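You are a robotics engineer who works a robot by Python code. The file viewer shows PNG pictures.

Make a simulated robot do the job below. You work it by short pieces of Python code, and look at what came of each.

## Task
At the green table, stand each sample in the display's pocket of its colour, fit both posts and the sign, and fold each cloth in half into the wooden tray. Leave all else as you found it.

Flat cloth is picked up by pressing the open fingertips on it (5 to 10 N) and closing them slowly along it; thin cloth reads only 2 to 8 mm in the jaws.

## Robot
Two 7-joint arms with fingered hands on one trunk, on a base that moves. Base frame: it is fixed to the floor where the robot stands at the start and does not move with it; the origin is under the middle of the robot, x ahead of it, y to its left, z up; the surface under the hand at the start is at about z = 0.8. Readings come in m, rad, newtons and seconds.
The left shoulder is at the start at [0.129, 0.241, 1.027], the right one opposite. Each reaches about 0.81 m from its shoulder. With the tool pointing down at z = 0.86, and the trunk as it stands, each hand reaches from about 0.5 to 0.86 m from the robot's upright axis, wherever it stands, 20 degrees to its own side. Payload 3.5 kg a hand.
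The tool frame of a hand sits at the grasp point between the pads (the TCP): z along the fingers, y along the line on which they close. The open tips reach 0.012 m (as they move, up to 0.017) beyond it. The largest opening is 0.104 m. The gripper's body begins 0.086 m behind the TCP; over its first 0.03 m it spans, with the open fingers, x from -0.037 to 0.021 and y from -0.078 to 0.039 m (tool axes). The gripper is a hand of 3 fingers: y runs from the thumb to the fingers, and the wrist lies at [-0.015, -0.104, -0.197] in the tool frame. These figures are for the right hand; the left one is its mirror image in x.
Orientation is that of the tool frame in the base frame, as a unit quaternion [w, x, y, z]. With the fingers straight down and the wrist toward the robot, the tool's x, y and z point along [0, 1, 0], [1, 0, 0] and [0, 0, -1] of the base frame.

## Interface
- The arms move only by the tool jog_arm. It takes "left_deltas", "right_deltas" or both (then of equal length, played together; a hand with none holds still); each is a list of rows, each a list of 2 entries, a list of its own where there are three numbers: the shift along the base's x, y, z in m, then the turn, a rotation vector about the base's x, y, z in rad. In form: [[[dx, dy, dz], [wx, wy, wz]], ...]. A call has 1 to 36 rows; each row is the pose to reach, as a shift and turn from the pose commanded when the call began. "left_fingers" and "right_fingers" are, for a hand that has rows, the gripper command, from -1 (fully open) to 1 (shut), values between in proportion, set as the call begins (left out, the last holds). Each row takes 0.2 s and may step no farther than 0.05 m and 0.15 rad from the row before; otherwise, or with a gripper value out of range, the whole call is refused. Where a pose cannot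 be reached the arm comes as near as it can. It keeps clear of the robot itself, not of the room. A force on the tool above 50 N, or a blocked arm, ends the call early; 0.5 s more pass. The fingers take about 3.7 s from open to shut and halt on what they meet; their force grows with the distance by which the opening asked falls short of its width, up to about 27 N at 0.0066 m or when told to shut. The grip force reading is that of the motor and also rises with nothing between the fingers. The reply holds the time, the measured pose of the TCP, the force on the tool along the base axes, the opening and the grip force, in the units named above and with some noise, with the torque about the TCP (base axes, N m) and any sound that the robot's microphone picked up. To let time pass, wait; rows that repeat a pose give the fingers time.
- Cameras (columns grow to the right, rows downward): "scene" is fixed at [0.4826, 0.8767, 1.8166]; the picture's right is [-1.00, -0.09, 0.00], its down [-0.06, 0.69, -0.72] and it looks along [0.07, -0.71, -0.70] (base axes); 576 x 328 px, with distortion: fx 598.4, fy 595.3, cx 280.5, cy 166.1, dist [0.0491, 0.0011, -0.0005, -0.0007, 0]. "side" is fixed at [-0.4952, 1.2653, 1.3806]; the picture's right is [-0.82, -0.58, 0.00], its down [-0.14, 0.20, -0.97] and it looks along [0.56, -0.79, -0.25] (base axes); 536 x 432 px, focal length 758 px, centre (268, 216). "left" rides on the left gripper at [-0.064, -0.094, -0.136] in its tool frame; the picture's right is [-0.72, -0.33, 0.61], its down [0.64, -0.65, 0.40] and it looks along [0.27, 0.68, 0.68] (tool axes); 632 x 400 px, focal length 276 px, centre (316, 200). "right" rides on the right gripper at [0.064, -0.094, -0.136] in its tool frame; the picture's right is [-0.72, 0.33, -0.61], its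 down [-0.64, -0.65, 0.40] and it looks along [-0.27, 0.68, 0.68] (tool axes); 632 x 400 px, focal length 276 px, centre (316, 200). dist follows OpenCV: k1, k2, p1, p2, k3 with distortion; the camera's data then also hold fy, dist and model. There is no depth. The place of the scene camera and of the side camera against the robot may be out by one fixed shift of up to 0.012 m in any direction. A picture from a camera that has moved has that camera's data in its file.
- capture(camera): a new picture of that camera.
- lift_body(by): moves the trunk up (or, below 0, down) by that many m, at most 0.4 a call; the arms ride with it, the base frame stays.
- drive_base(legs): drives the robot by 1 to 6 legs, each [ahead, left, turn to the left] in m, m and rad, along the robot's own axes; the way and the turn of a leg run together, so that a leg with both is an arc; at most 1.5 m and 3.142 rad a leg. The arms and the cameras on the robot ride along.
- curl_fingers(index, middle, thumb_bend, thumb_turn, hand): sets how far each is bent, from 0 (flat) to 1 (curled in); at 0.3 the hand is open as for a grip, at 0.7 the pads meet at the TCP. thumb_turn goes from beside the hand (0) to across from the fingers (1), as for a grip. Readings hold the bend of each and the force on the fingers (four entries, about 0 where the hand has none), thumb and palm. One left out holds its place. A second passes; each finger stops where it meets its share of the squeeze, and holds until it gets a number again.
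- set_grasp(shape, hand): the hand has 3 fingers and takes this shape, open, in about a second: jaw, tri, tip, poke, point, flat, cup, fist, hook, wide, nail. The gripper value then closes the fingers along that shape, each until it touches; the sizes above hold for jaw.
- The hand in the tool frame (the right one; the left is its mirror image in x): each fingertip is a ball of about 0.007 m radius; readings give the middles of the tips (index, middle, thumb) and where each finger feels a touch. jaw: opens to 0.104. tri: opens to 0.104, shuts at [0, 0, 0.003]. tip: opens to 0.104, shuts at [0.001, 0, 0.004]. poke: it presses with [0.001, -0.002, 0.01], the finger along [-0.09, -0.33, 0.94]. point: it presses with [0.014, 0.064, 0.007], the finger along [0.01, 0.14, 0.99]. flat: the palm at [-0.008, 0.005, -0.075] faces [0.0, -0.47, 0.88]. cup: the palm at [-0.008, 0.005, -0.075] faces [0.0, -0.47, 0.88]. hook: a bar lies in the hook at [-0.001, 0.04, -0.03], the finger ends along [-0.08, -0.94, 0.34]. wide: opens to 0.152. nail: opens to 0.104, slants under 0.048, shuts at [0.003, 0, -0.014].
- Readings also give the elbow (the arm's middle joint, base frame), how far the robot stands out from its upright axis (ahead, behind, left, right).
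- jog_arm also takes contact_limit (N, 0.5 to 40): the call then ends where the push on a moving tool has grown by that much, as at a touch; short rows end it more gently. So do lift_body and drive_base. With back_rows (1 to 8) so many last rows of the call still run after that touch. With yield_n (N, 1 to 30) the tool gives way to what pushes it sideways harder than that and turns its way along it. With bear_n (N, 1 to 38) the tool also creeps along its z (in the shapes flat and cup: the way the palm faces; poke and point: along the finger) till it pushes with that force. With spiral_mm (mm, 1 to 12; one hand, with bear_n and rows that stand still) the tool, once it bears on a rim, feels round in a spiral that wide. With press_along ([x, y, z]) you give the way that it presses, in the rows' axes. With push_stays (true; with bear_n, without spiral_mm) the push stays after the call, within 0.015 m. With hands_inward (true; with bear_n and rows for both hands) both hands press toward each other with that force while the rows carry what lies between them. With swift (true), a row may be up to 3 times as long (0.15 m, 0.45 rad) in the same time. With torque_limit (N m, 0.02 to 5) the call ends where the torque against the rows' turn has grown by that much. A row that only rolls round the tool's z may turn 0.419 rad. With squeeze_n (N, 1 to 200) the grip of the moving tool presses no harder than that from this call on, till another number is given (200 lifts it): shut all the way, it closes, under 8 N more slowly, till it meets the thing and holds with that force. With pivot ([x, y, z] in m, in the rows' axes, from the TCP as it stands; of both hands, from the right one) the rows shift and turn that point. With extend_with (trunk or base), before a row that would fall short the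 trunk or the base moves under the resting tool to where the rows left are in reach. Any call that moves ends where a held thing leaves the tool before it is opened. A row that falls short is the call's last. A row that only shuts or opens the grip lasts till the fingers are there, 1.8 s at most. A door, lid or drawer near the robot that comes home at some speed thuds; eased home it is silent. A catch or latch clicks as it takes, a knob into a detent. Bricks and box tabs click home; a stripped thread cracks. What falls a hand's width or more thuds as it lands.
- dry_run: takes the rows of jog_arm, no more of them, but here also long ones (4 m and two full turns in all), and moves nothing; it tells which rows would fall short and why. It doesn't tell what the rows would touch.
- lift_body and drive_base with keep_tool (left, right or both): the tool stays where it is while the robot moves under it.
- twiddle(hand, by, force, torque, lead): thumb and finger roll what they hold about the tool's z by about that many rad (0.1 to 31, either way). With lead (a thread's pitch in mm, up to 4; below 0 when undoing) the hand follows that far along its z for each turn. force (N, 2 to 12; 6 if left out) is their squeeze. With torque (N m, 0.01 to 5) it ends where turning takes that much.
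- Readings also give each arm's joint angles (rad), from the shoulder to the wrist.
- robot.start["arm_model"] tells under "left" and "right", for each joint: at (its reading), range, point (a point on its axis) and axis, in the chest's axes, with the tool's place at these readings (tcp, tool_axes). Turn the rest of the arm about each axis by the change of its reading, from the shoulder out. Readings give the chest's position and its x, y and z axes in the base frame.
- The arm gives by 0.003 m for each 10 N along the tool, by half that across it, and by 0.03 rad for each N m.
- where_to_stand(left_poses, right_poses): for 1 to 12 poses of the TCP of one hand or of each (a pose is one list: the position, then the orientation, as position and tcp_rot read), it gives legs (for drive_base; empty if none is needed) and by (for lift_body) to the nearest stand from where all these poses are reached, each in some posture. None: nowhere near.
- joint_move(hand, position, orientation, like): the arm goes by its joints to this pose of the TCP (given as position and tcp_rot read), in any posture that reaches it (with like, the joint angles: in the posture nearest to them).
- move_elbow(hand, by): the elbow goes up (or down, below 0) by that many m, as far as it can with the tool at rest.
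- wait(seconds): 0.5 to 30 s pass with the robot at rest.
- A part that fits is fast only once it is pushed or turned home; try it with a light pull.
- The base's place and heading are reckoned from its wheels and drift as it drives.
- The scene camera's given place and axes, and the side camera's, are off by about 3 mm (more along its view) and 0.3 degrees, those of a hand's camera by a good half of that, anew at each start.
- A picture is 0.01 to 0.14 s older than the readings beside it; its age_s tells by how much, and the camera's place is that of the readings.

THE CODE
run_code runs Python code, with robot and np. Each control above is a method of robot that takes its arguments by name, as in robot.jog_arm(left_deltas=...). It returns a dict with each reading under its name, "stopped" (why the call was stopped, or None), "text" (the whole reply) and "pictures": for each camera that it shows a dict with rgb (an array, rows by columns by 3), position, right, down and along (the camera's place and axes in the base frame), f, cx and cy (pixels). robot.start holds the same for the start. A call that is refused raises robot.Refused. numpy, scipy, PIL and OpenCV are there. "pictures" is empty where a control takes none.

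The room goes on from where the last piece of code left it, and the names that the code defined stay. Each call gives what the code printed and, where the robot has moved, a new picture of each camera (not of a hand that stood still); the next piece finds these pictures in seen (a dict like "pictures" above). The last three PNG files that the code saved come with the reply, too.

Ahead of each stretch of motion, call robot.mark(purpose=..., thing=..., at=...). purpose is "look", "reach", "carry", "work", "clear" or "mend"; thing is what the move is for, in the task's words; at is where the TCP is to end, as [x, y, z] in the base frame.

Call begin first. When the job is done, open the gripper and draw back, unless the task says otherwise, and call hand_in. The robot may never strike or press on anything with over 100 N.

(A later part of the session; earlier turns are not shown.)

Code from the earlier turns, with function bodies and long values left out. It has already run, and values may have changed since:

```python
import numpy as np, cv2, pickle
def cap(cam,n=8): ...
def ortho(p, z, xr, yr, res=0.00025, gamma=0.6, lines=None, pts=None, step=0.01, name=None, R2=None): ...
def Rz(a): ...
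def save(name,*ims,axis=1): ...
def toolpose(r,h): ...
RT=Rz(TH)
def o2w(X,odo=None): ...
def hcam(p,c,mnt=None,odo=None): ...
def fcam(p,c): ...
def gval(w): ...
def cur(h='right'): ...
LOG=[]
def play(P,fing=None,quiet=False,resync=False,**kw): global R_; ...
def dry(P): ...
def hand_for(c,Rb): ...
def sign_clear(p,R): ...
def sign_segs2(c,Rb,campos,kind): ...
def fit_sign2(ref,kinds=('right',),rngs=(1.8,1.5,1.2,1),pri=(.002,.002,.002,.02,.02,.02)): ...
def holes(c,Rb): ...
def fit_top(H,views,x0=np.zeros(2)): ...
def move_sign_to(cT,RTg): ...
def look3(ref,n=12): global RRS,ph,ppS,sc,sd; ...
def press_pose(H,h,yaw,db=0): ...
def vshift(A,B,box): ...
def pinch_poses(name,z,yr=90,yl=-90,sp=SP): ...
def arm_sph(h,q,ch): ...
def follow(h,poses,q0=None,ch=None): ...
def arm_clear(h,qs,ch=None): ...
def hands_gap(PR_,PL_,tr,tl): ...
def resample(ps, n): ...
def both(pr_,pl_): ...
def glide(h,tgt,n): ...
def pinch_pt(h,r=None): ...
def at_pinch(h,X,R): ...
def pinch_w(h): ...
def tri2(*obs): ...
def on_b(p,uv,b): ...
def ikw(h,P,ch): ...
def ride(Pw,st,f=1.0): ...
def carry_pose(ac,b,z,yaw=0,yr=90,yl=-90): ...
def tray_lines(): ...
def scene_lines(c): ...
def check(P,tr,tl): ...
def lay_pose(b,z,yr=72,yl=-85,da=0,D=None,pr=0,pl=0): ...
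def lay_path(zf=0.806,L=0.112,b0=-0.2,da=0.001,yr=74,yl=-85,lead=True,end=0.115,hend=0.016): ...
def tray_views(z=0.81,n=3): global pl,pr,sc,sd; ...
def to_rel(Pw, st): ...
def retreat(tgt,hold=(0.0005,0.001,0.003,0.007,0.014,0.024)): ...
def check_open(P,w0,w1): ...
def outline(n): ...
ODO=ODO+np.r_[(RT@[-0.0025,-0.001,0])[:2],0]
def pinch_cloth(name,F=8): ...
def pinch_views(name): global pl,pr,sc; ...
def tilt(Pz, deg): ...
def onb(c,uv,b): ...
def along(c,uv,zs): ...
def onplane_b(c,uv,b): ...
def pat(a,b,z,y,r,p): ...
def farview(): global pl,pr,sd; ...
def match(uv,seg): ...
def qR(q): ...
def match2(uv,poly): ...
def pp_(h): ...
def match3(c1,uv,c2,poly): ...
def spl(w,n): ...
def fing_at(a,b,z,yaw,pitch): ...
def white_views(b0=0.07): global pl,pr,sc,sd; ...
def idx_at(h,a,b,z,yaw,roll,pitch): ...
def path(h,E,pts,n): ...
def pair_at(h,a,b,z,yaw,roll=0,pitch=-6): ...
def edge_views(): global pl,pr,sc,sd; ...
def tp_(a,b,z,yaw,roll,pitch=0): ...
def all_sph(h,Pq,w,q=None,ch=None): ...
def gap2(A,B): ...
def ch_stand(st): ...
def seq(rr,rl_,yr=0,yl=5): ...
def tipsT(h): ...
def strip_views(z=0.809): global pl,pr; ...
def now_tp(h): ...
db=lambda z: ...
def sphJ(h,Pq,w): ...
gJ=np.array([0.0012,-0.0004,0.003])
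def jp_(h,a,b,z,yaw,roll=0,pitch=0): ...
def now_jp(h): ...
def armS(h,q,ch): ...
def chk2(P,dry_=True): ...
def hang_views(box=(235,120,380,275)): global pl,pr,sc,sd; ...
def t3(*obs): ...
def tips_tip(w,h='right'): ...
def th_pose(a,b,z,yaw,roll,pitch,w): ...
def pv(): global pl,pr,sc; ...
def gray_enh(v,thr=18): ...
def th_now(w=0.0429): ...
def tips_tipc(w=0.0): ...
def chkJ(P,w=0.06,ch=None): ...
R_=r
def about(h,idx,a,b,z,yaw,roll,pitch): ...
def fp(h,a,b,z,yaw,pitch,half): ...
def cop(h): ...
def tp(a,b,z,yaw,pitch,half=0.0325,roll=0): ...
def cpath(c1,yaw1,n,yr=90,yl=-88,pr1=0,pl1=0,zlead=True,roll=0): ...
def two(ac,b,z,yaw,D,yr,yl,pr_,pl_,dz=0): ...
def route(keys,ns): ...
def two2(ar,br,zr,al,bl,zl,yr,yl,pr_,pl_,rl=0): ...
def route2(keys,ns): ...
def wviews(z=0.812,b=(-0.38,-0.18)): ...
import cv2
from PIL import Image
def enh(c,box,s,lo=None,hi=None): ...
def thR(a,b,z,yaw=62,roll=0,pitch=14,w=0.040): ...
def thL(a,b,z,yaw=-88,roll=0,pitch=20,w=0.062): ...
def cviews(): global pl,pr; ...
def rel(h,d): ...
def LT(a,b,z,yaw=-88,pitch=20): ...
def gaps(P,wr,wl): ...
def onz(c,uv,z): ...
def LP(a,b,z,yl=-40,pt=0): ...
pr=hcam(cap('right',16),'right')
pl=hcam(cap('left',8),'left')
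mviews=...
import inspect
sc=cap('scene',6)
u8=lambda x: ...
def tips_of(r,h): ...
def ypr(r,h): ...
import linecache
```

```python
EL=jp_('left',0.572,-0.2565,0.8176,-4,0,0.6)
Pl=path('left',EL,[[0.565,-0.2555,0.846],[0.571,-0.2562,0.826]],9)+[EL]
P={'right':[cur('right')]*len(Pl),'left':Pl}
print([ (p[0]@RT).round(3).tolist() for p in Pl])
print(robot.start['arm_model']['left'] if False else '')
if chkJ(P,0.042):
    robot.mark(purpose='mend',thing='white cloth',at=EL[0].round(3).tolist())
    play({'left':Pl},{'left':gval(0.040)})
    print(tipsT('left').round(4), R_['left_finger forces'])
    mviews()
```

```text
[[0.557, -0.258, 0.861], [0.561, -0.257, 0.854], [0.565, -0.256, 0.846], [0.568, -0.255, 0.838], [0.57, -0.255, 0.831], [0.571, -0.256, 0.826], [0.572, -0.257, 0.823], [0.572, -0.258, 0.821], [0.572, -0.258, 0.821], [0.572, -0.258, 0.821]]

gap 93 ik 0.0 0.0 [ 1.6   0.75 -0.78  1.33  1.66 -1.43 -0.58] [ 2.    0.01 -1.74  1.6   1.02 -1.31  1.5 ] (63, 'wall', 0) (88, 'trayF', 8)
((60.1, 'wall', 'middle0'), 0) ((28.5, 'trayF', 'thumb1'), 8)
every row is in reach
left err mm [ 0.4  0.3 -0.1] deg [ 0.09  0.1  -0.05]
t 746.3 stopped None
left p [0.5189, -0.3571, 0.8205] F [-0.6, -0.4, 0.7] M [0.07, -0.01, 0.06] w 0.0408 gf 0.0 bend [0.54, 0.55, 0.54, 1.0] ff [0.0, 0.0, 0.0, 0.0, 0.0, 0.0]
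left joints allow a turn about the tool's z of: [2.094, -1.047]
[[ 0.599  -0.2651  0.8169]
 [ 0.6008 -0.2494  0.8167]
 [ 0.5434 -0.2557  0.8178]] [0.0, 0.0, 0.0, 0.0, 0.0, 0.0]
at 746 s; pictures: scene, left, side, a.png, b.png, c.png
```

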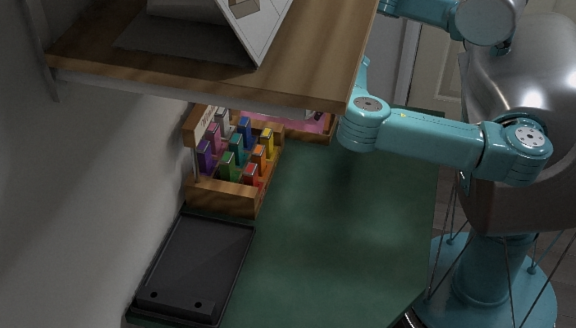

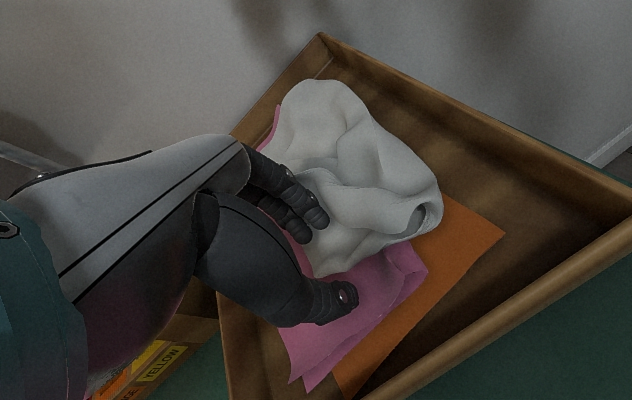

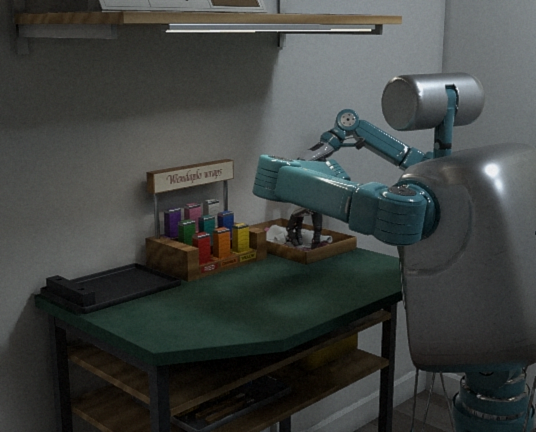

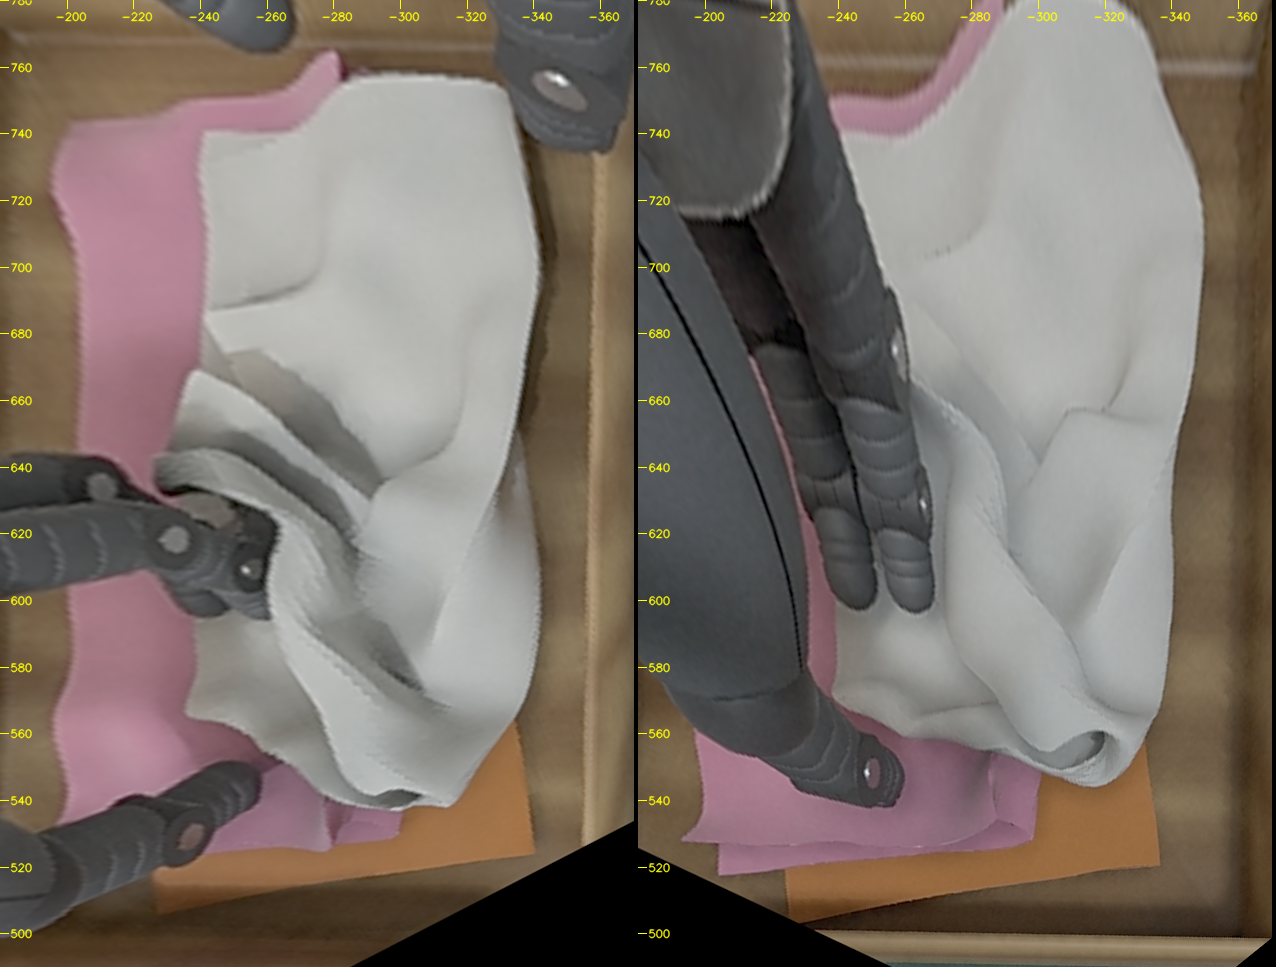

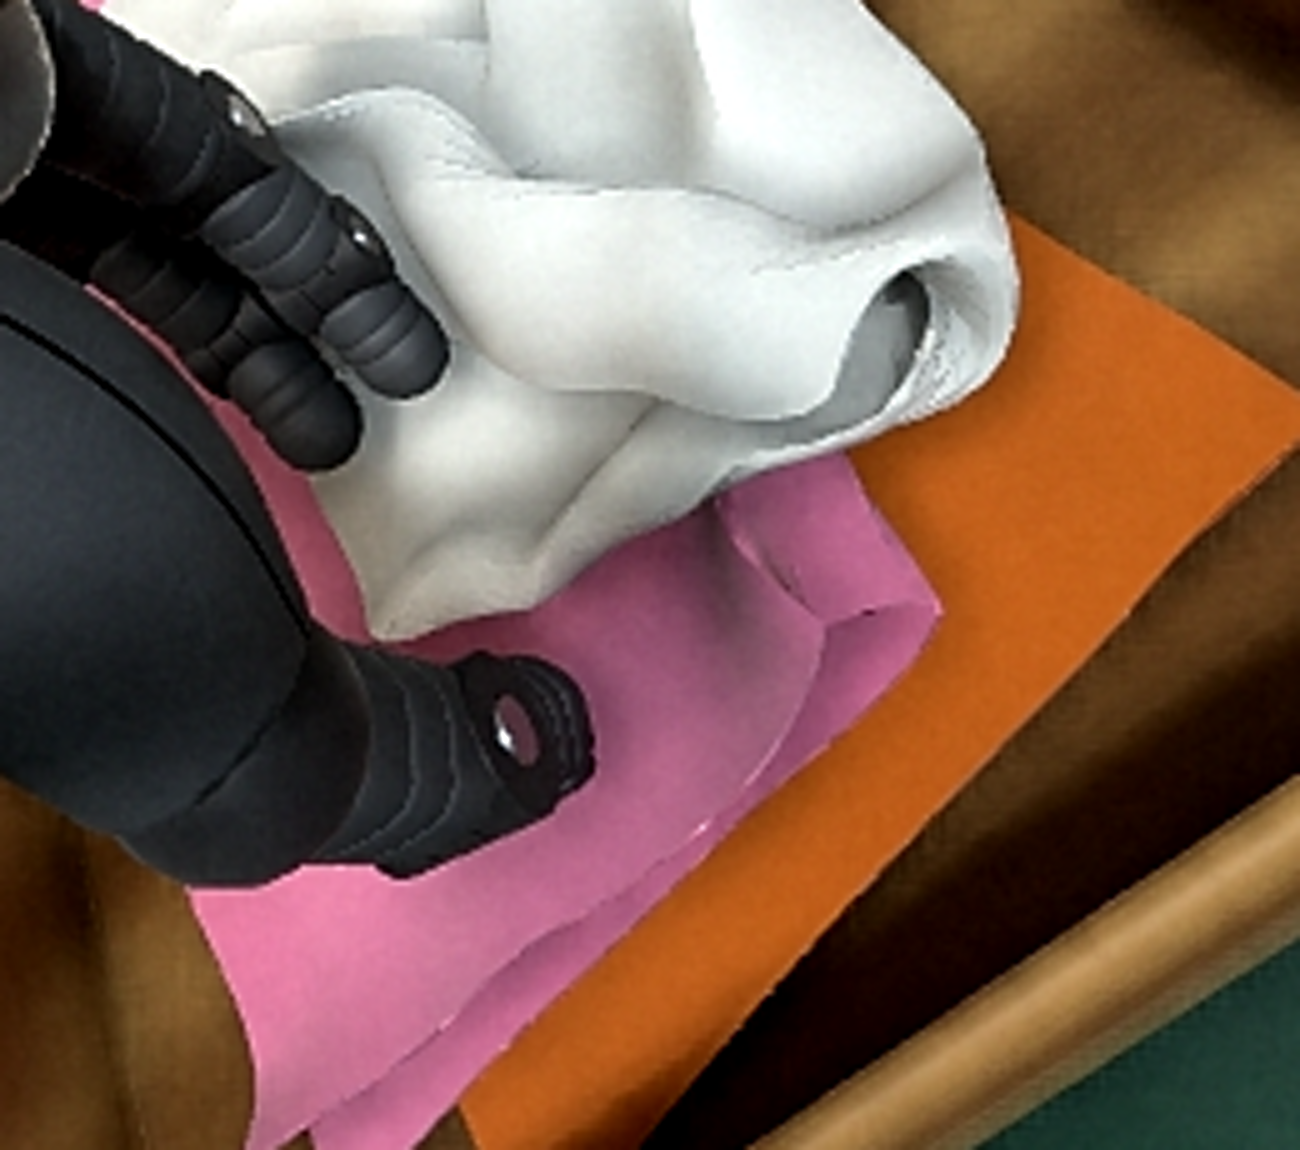

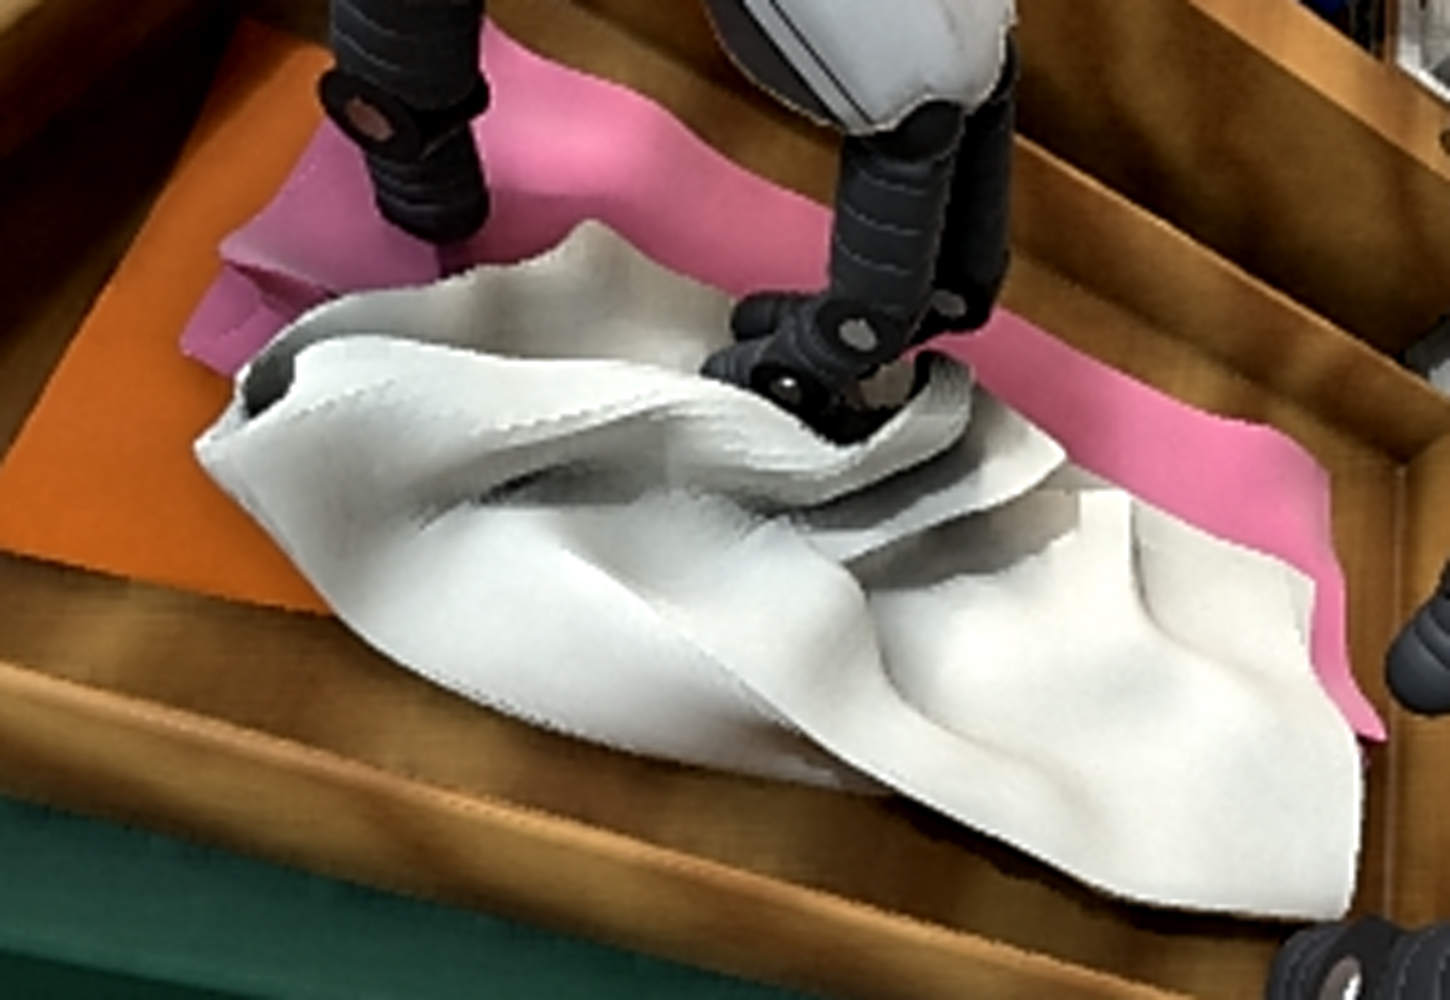

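```python
Pl=[jp_('left',0.572+0.004*u,-0.2565,0.8180-0.0005*u,-4,0,-2.5) for u in(0,0.15,0.3,0.45,0.6,0.75,0.9,1,1)]
robot.mark(purpose='mend',thing='white cloth',at=Pl[-1][0].round(3).tolist())
play({'left':Pl},{'left':1},squeeze_n=20)
print(tipsT('left').round(4), R_['left_fingertips'])
mviews()
```

```text
left err mm [ 0.3 -0.7  0.4] deg [-0.22  0.06  0.03]
t 748.7 stopped None
left p [0.5229, -0.3588, 0.8209] F [-0.6, -0.6, 1.5] M [0.06, 0.04, 0.03] w 0.0 gf 19.4 bend [0.7, 0.71, 0.7, 1.0] ff [0.0, 0.0, 0.1, 0.0, 0.0, 0.0]
left joints allow a turn about the tool's z of: [1.92, -1.047]
[[ 0.5784 -0.2636  0.8165]
 [ 0.579  -0.2475  0.8167]
 [ 0.5658 -0.2568  0.8179]] [[-0.0051, 0.002, 0.0043], [0.011, 0.0015, 0.0041], [0.0008, -0.011, 0.0035]]
at 749 s; pictures: scene, left, side, a.png, b.png, c.png
```

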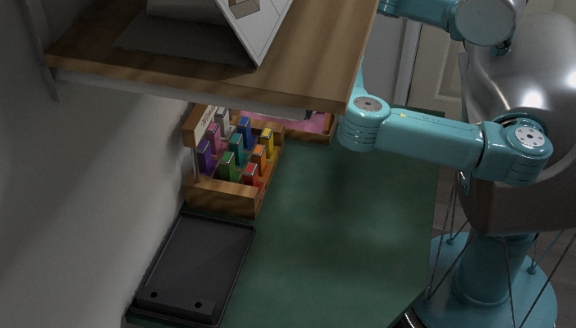

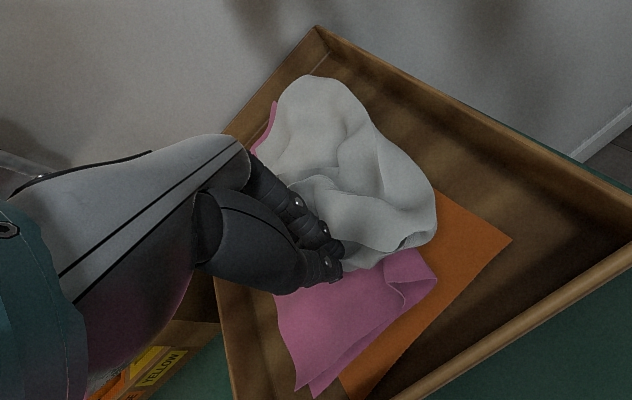

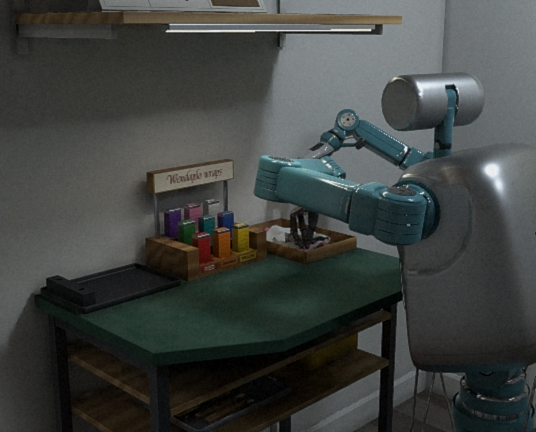

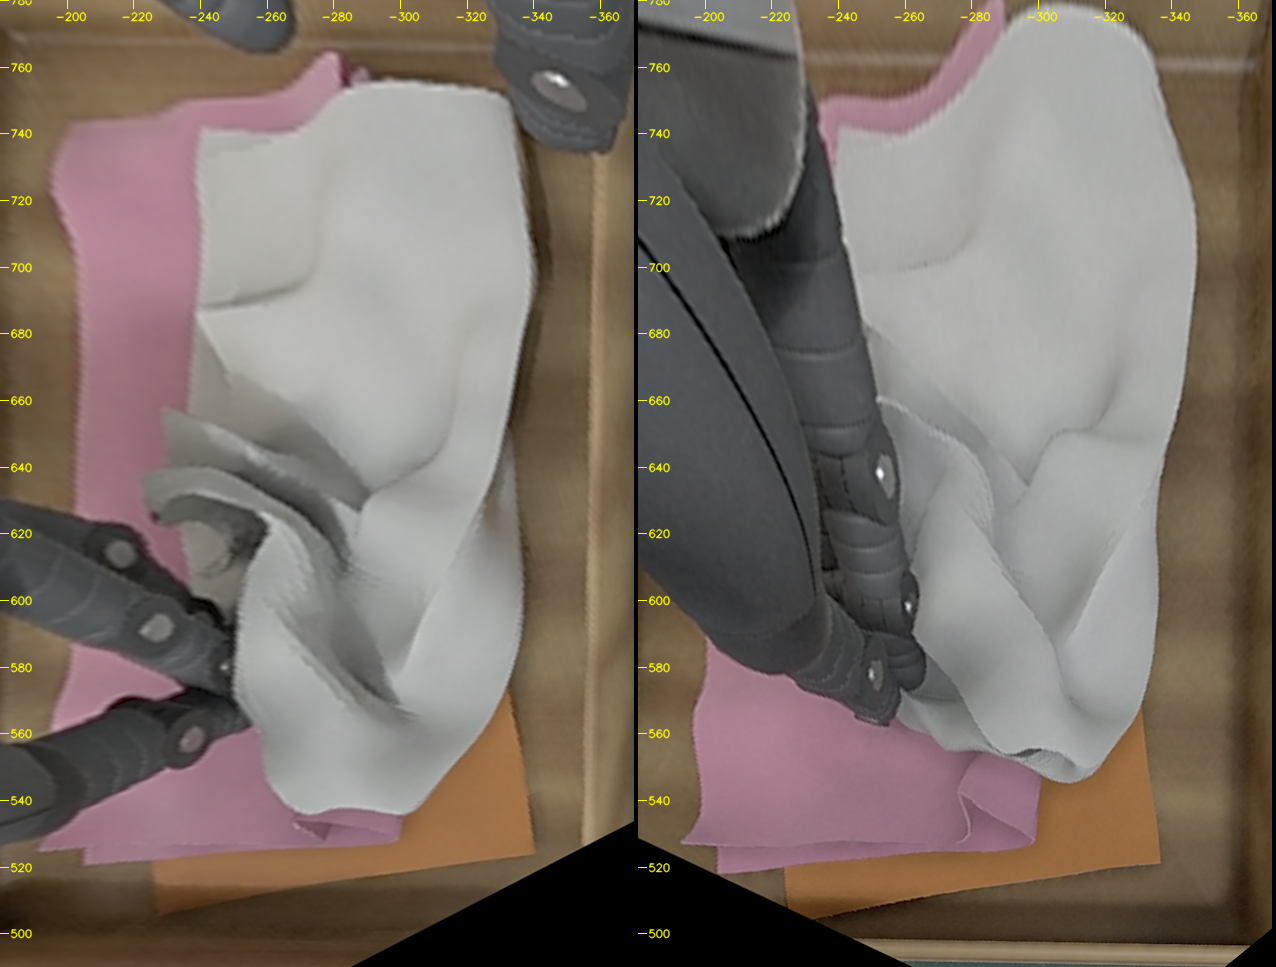

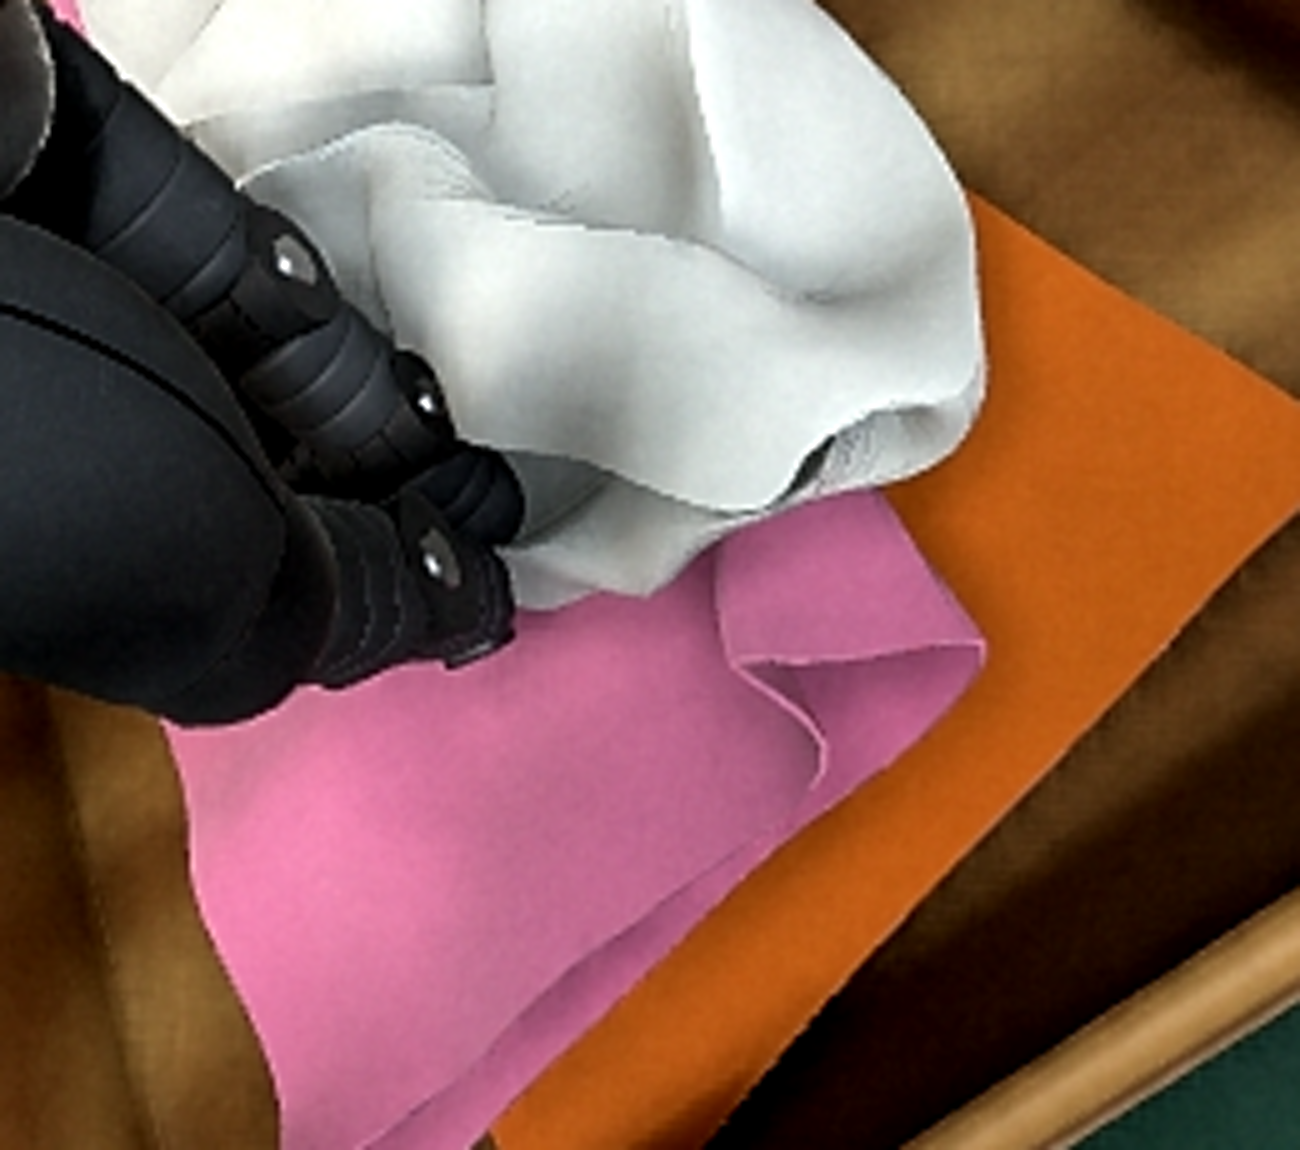

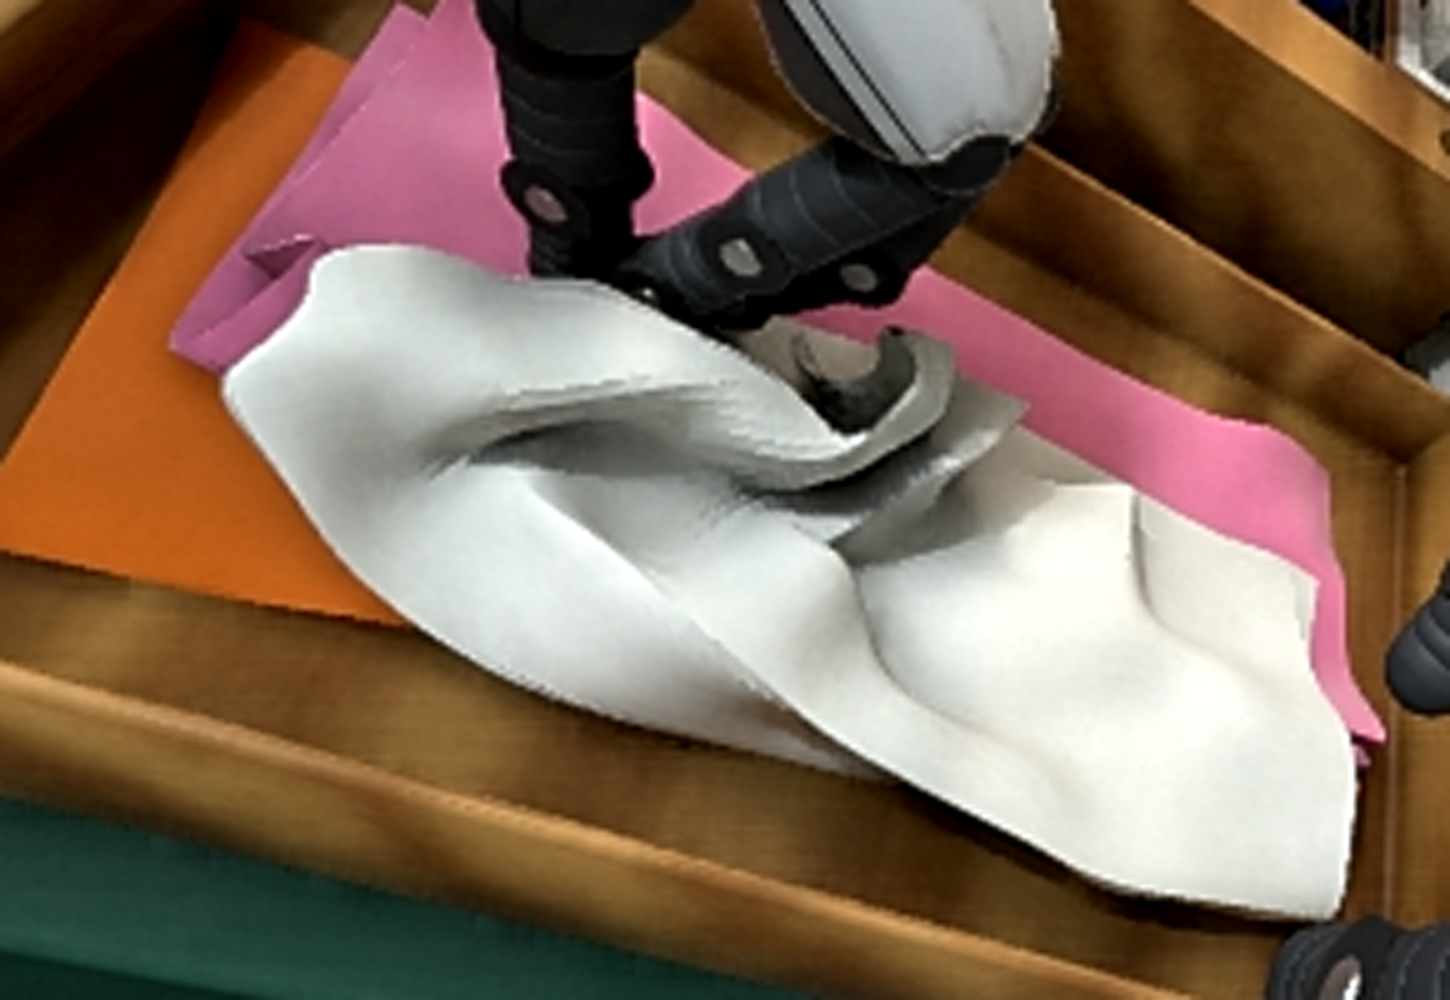

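```python
Pl=[jp_('left',0.576+0.004*u,-0.2565+0.002*u,0.8175+0.022*u,-4-4*u,0,-2.5) for u in(0.08,0.3,0.6,0.85,1)]
robot.mark(purpose='mend',thing='white cloth',at=Pl[-1][0].round(3).tolist())
play({'left':Pl})
print(tipsT('left').round(4), R_['left_fingertips'])
mviews()
```

```text
left err mm [ 0.3 -0.4  0.4] deg [-0.17 -0.09 -0.15]
t 750.8 stopped None
left p [0.527, -0.3573, 0.8429] F [-1.1, -0.4, 0.3] M [0.05, -0.11, 0.05] w 0.0 gf 20.3 bend [0.71, 0.71, 0.7, 1.0] ff [0.1, 0.0, 0.0, 0.1, 0.0, 0.0]
left joints allow a turn about the tool's z of: [1.745, -1.047]
[[ 0.581  -0.2616  0.8396]
 [ 0.5839 -0.247   0.8378]
 [ 0.5729 -0.253   0.8407]] [[-0.0054, 0.0012, 0.0033], [0.0095, 0.0021, 0.005], [0.002, -0.0081, 0.0025]]
at 751 s; pictures: scene, left, side, a.png, b.png, c.png
```

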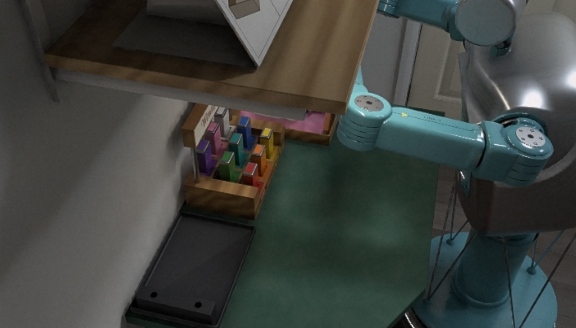

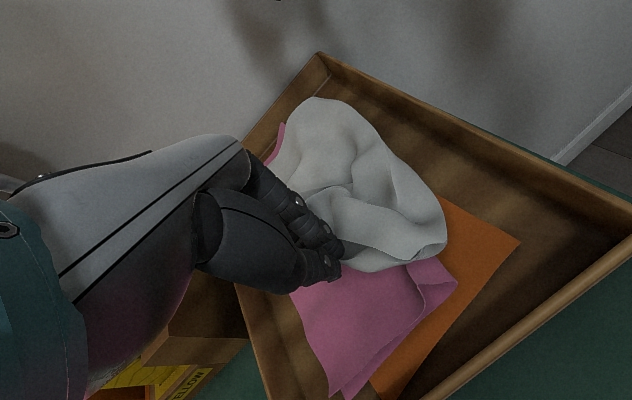

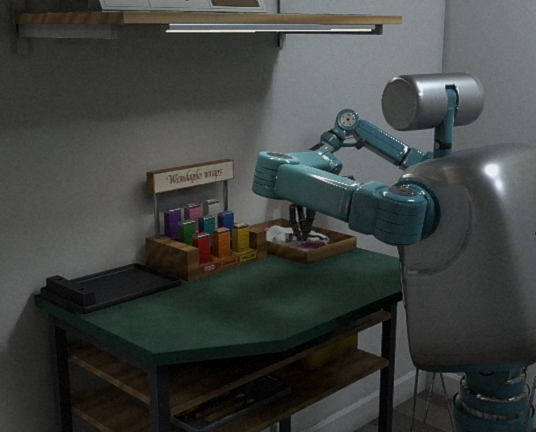

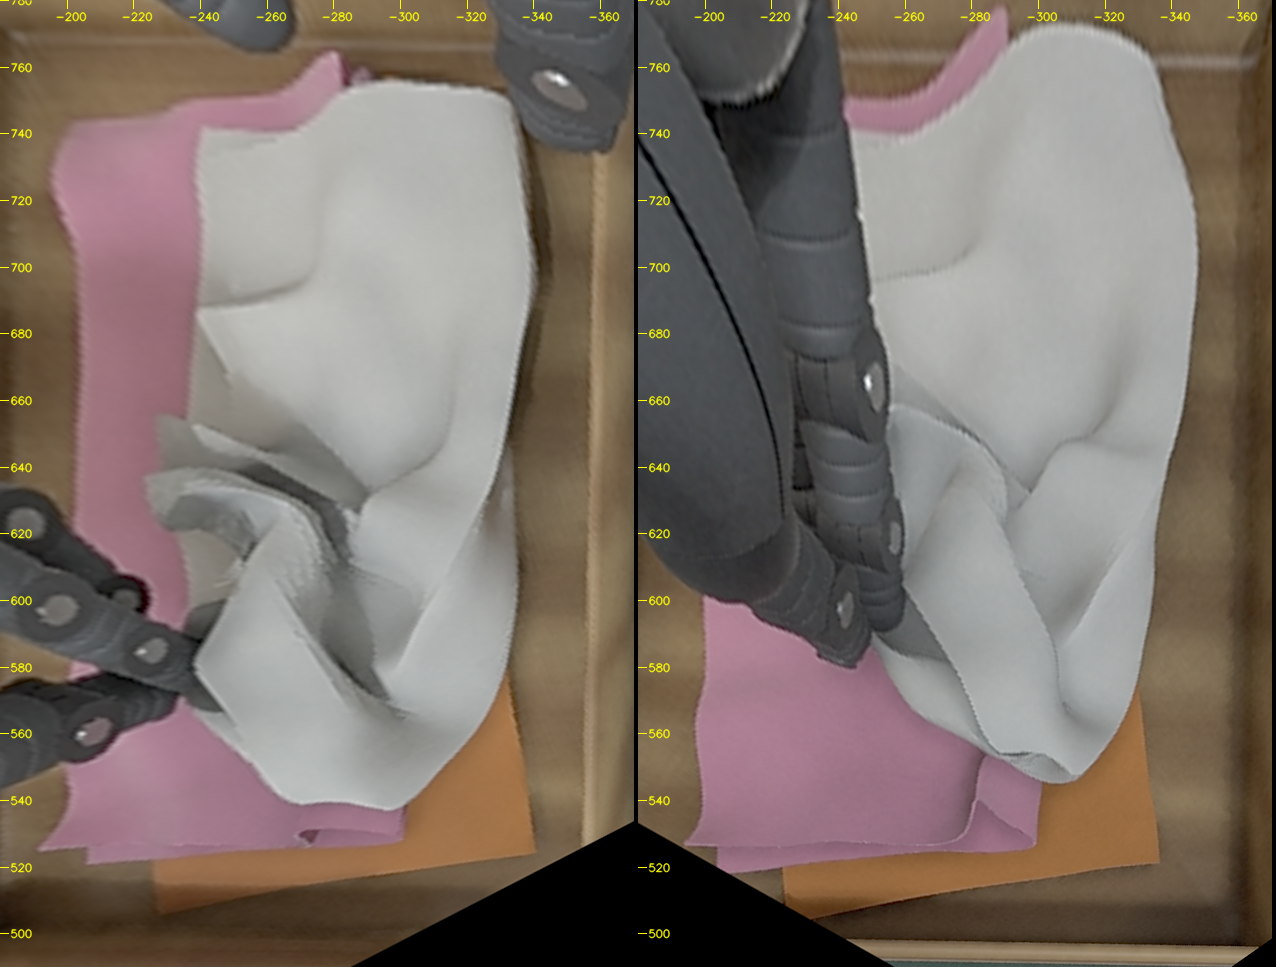

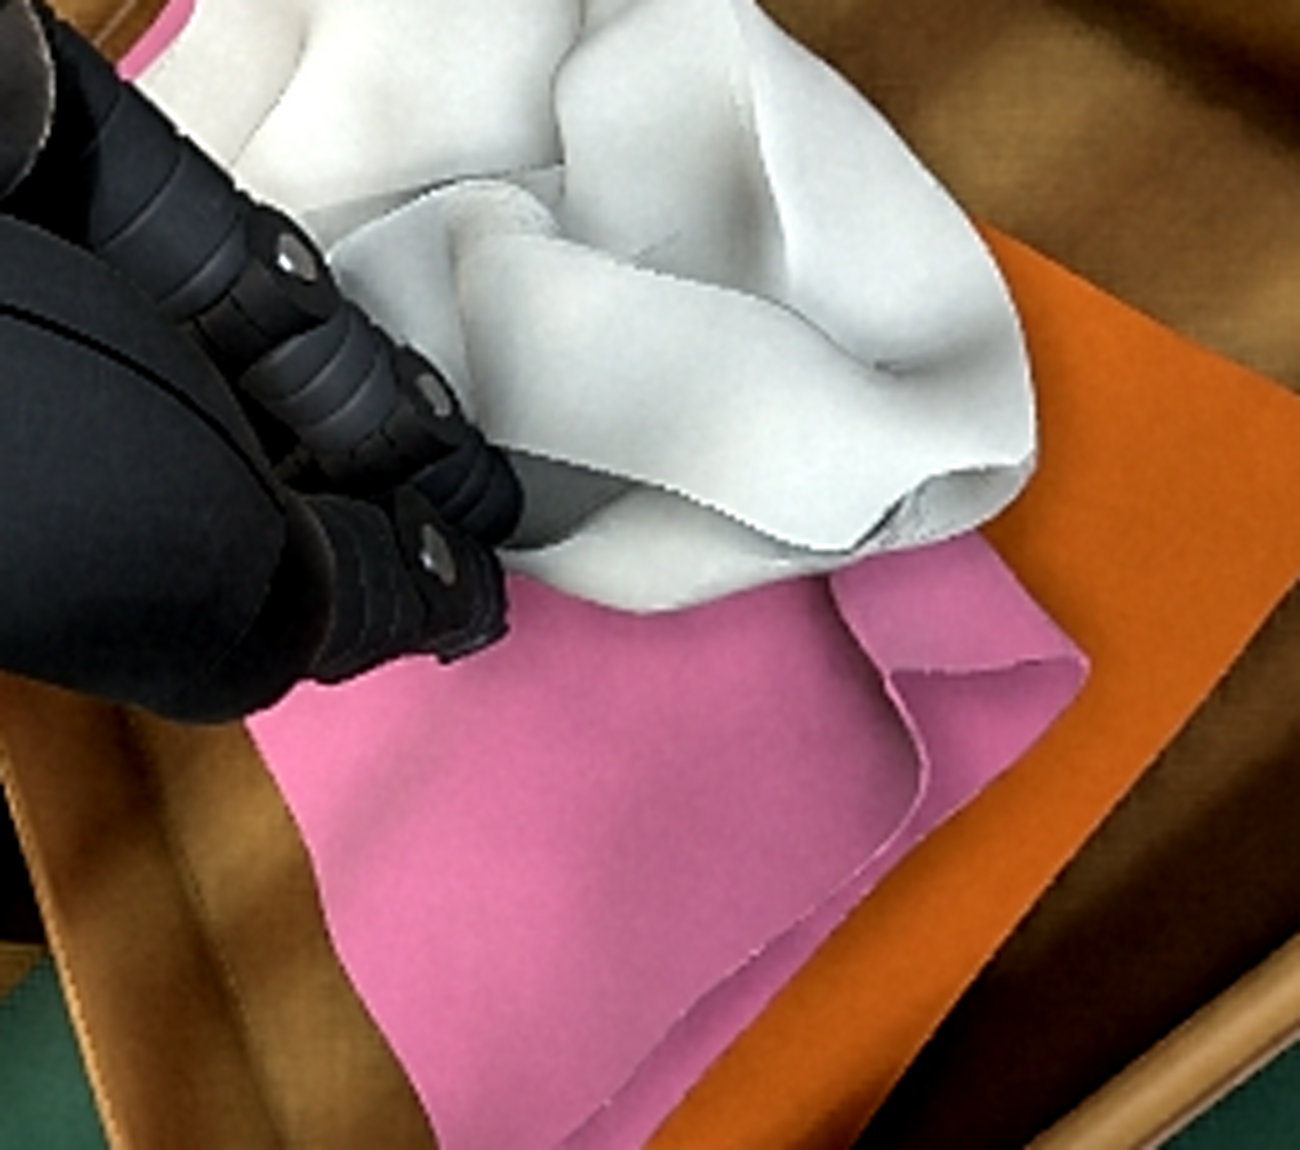

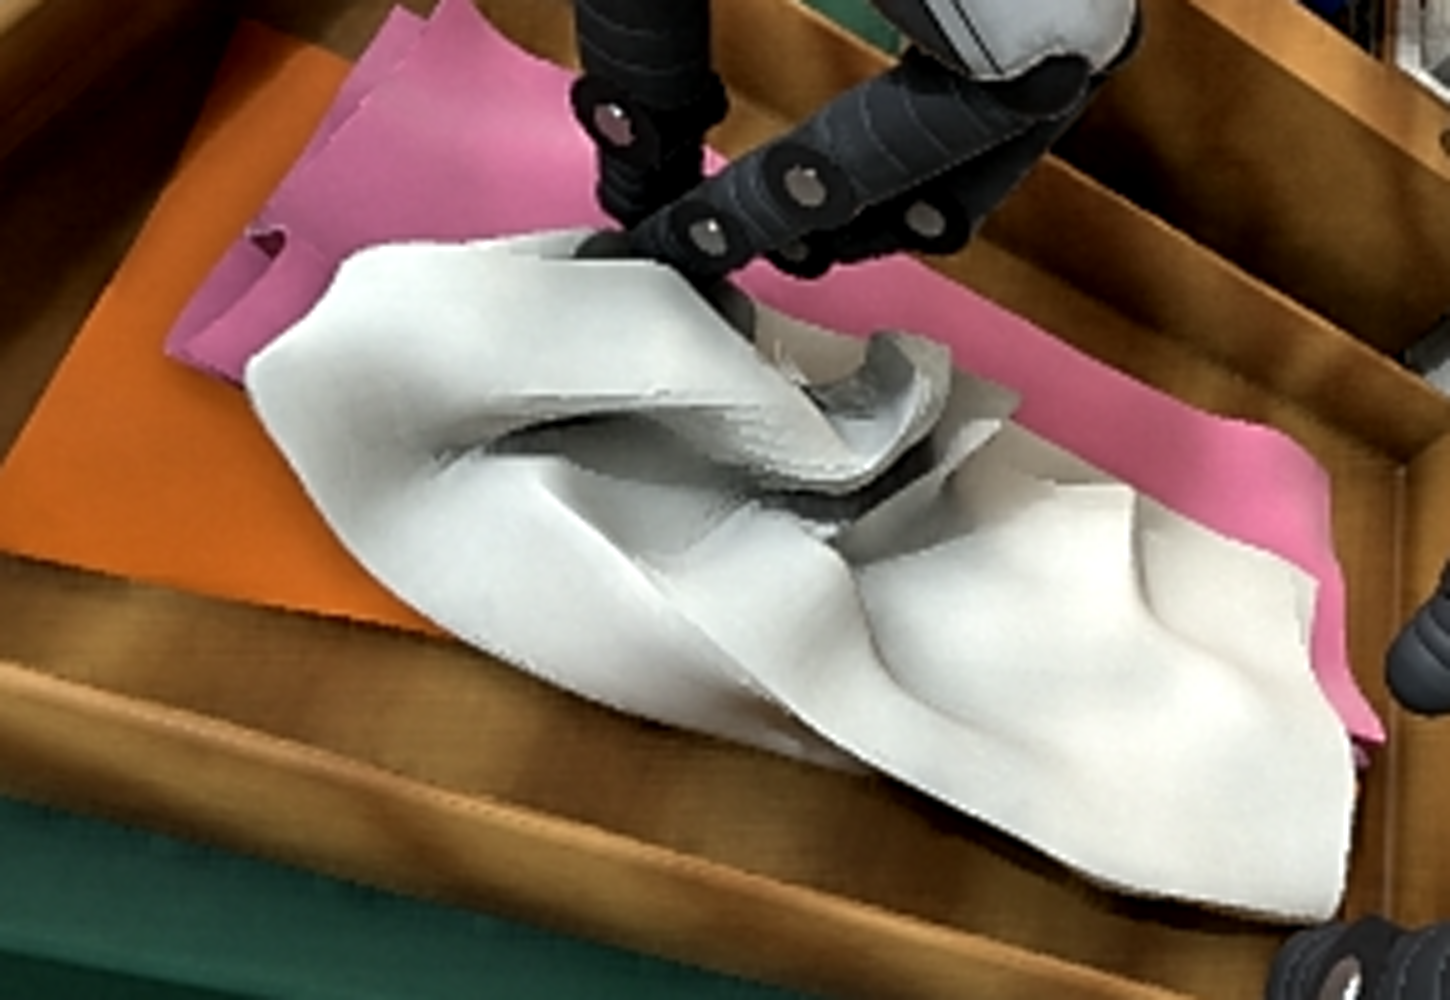

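```python
sd=fcam(cap('side',20),'side'); sc=fcam(cap('scene',12),'scene')
Image.fromarray(enh(sd,(265,212,345,262),16)).save('b.png')
Image.fromarray(enh(sc,(250,100,345,145),14)).save('a.png')
```

```text
at 751 s; pictures: b.png, a.png
```

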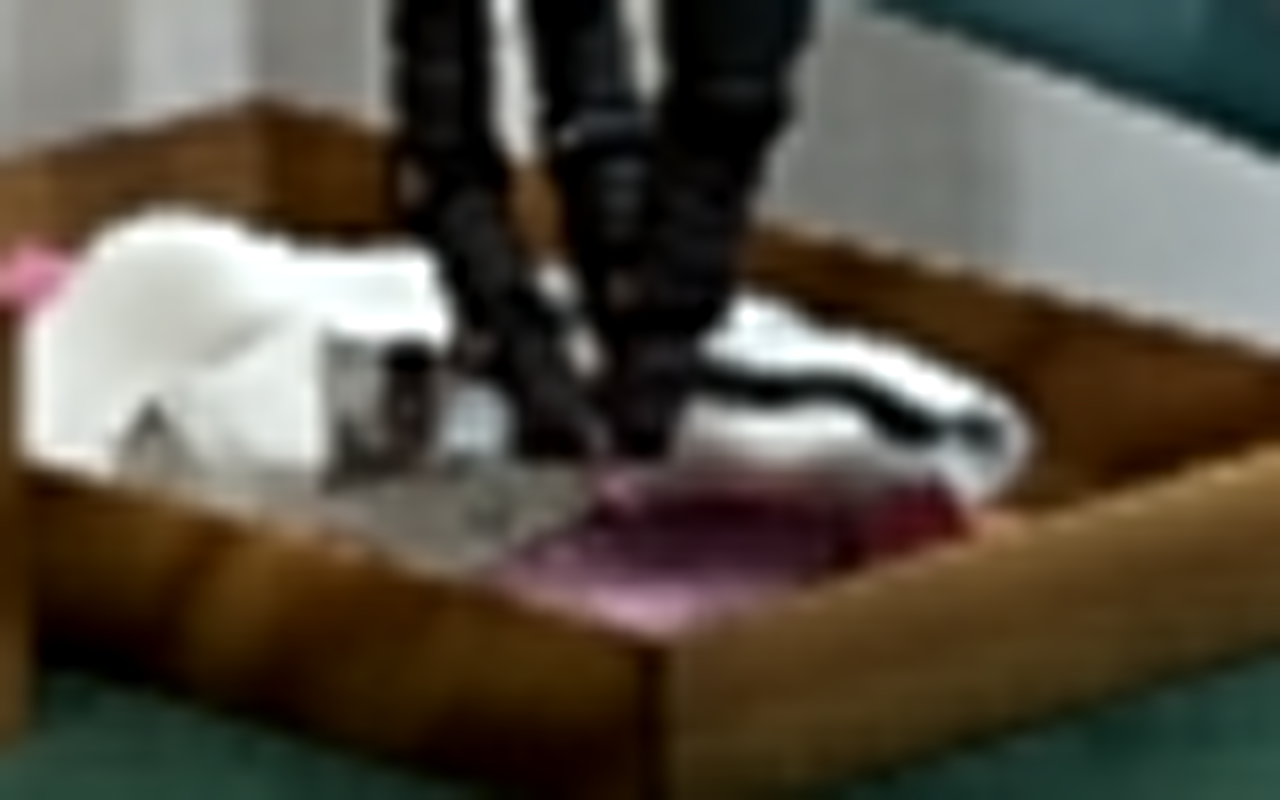

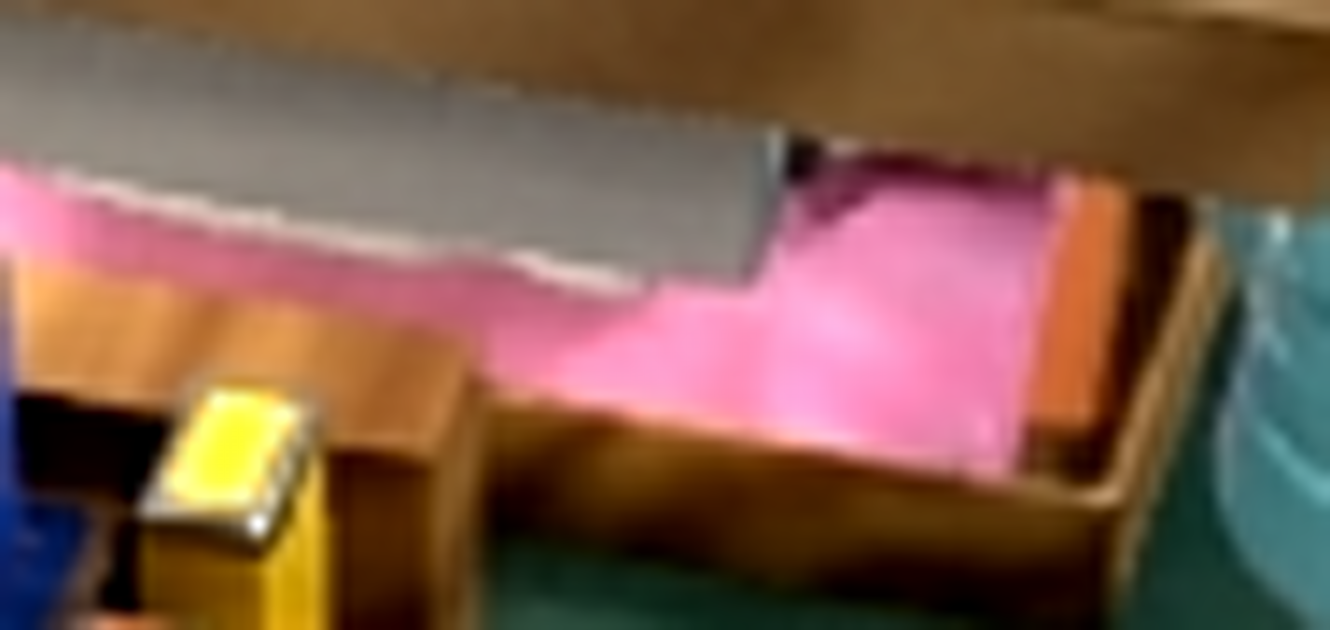

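```python
Pl=[jp_('left',0.580+0.004*u,-0.2545+0.001*u,0.8395+0.026*u,-8-4*u,0,-2.5-4*u) for u in(0.08,0.3,0.6,0.85,1)]
print(gaps({'right':[cur('right')]*5,'left':Pl},0.032,0.005), dry({'left':Pl}))
robot.mark(purpose='mend',thing='white cloth',at=Pl[-1][0].round(3).tolist())
play({'left':Pl})
print(tipsT('left').round(4), R_['left_fingertips'])
def sviews():
    global pr,pl,sd
    pr=hcam(cap('right',6),'right'); pl=hcam(cap('left',6),'left'); sd=fcam(cap('side',20),'side')
    save('a.png',*[ortho(c,0.812,(0.49,0.78),(-0.37,-0.18),res=0.0003,R2=RT,step=0.02) for c in(pr,pl)])
    Image.fromarray(np.concatenate([enh(pl,(240,150,480,380),3.5)[:800],cv2.resize(enh(sd,(265,207,335,262),14),(1018,800))],1)).save('b.png')
    Image.fromarray(enh(pr,(20,80,310,290),5)).save('c.png')
sviews()
```

```text
([90, 88, 85, 82, 81], (63, 'wall', 0), (118, 'trayF', 0)) every row is in reach
left err mm [ 0.4 -0.4  0.8] deg [-0.23 -0.27  0.13]
t 752.1 stopped None
left p [0.5314, -0.3571, 0.8692] F [-0.4, -0.1, 0.3] M [-0.01, -0.03, 0.0] w 0.0 gf 20.0 bend [0.71, 0.71, 0.7, 1.0] ff [0.1, 0.0, 0.0, 0.0, 0.0, 0.0]
left joints allow a turn about the tool's z of: [1.571, -1.047]
[[ 0.5834 -0.2609  0.8659]
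 [ 0.5885 -0.2462  0.864 ]
 [ 0.5766 -0.2503  0.8677]] [[-0.0059, 0.0, 0.0033], [0.0095, 0.0021, 0.005], [0.0031, -0.009, 0.0025]]
at 752 s; pictures: scene, left, side, a.png, b.png, c.png
```

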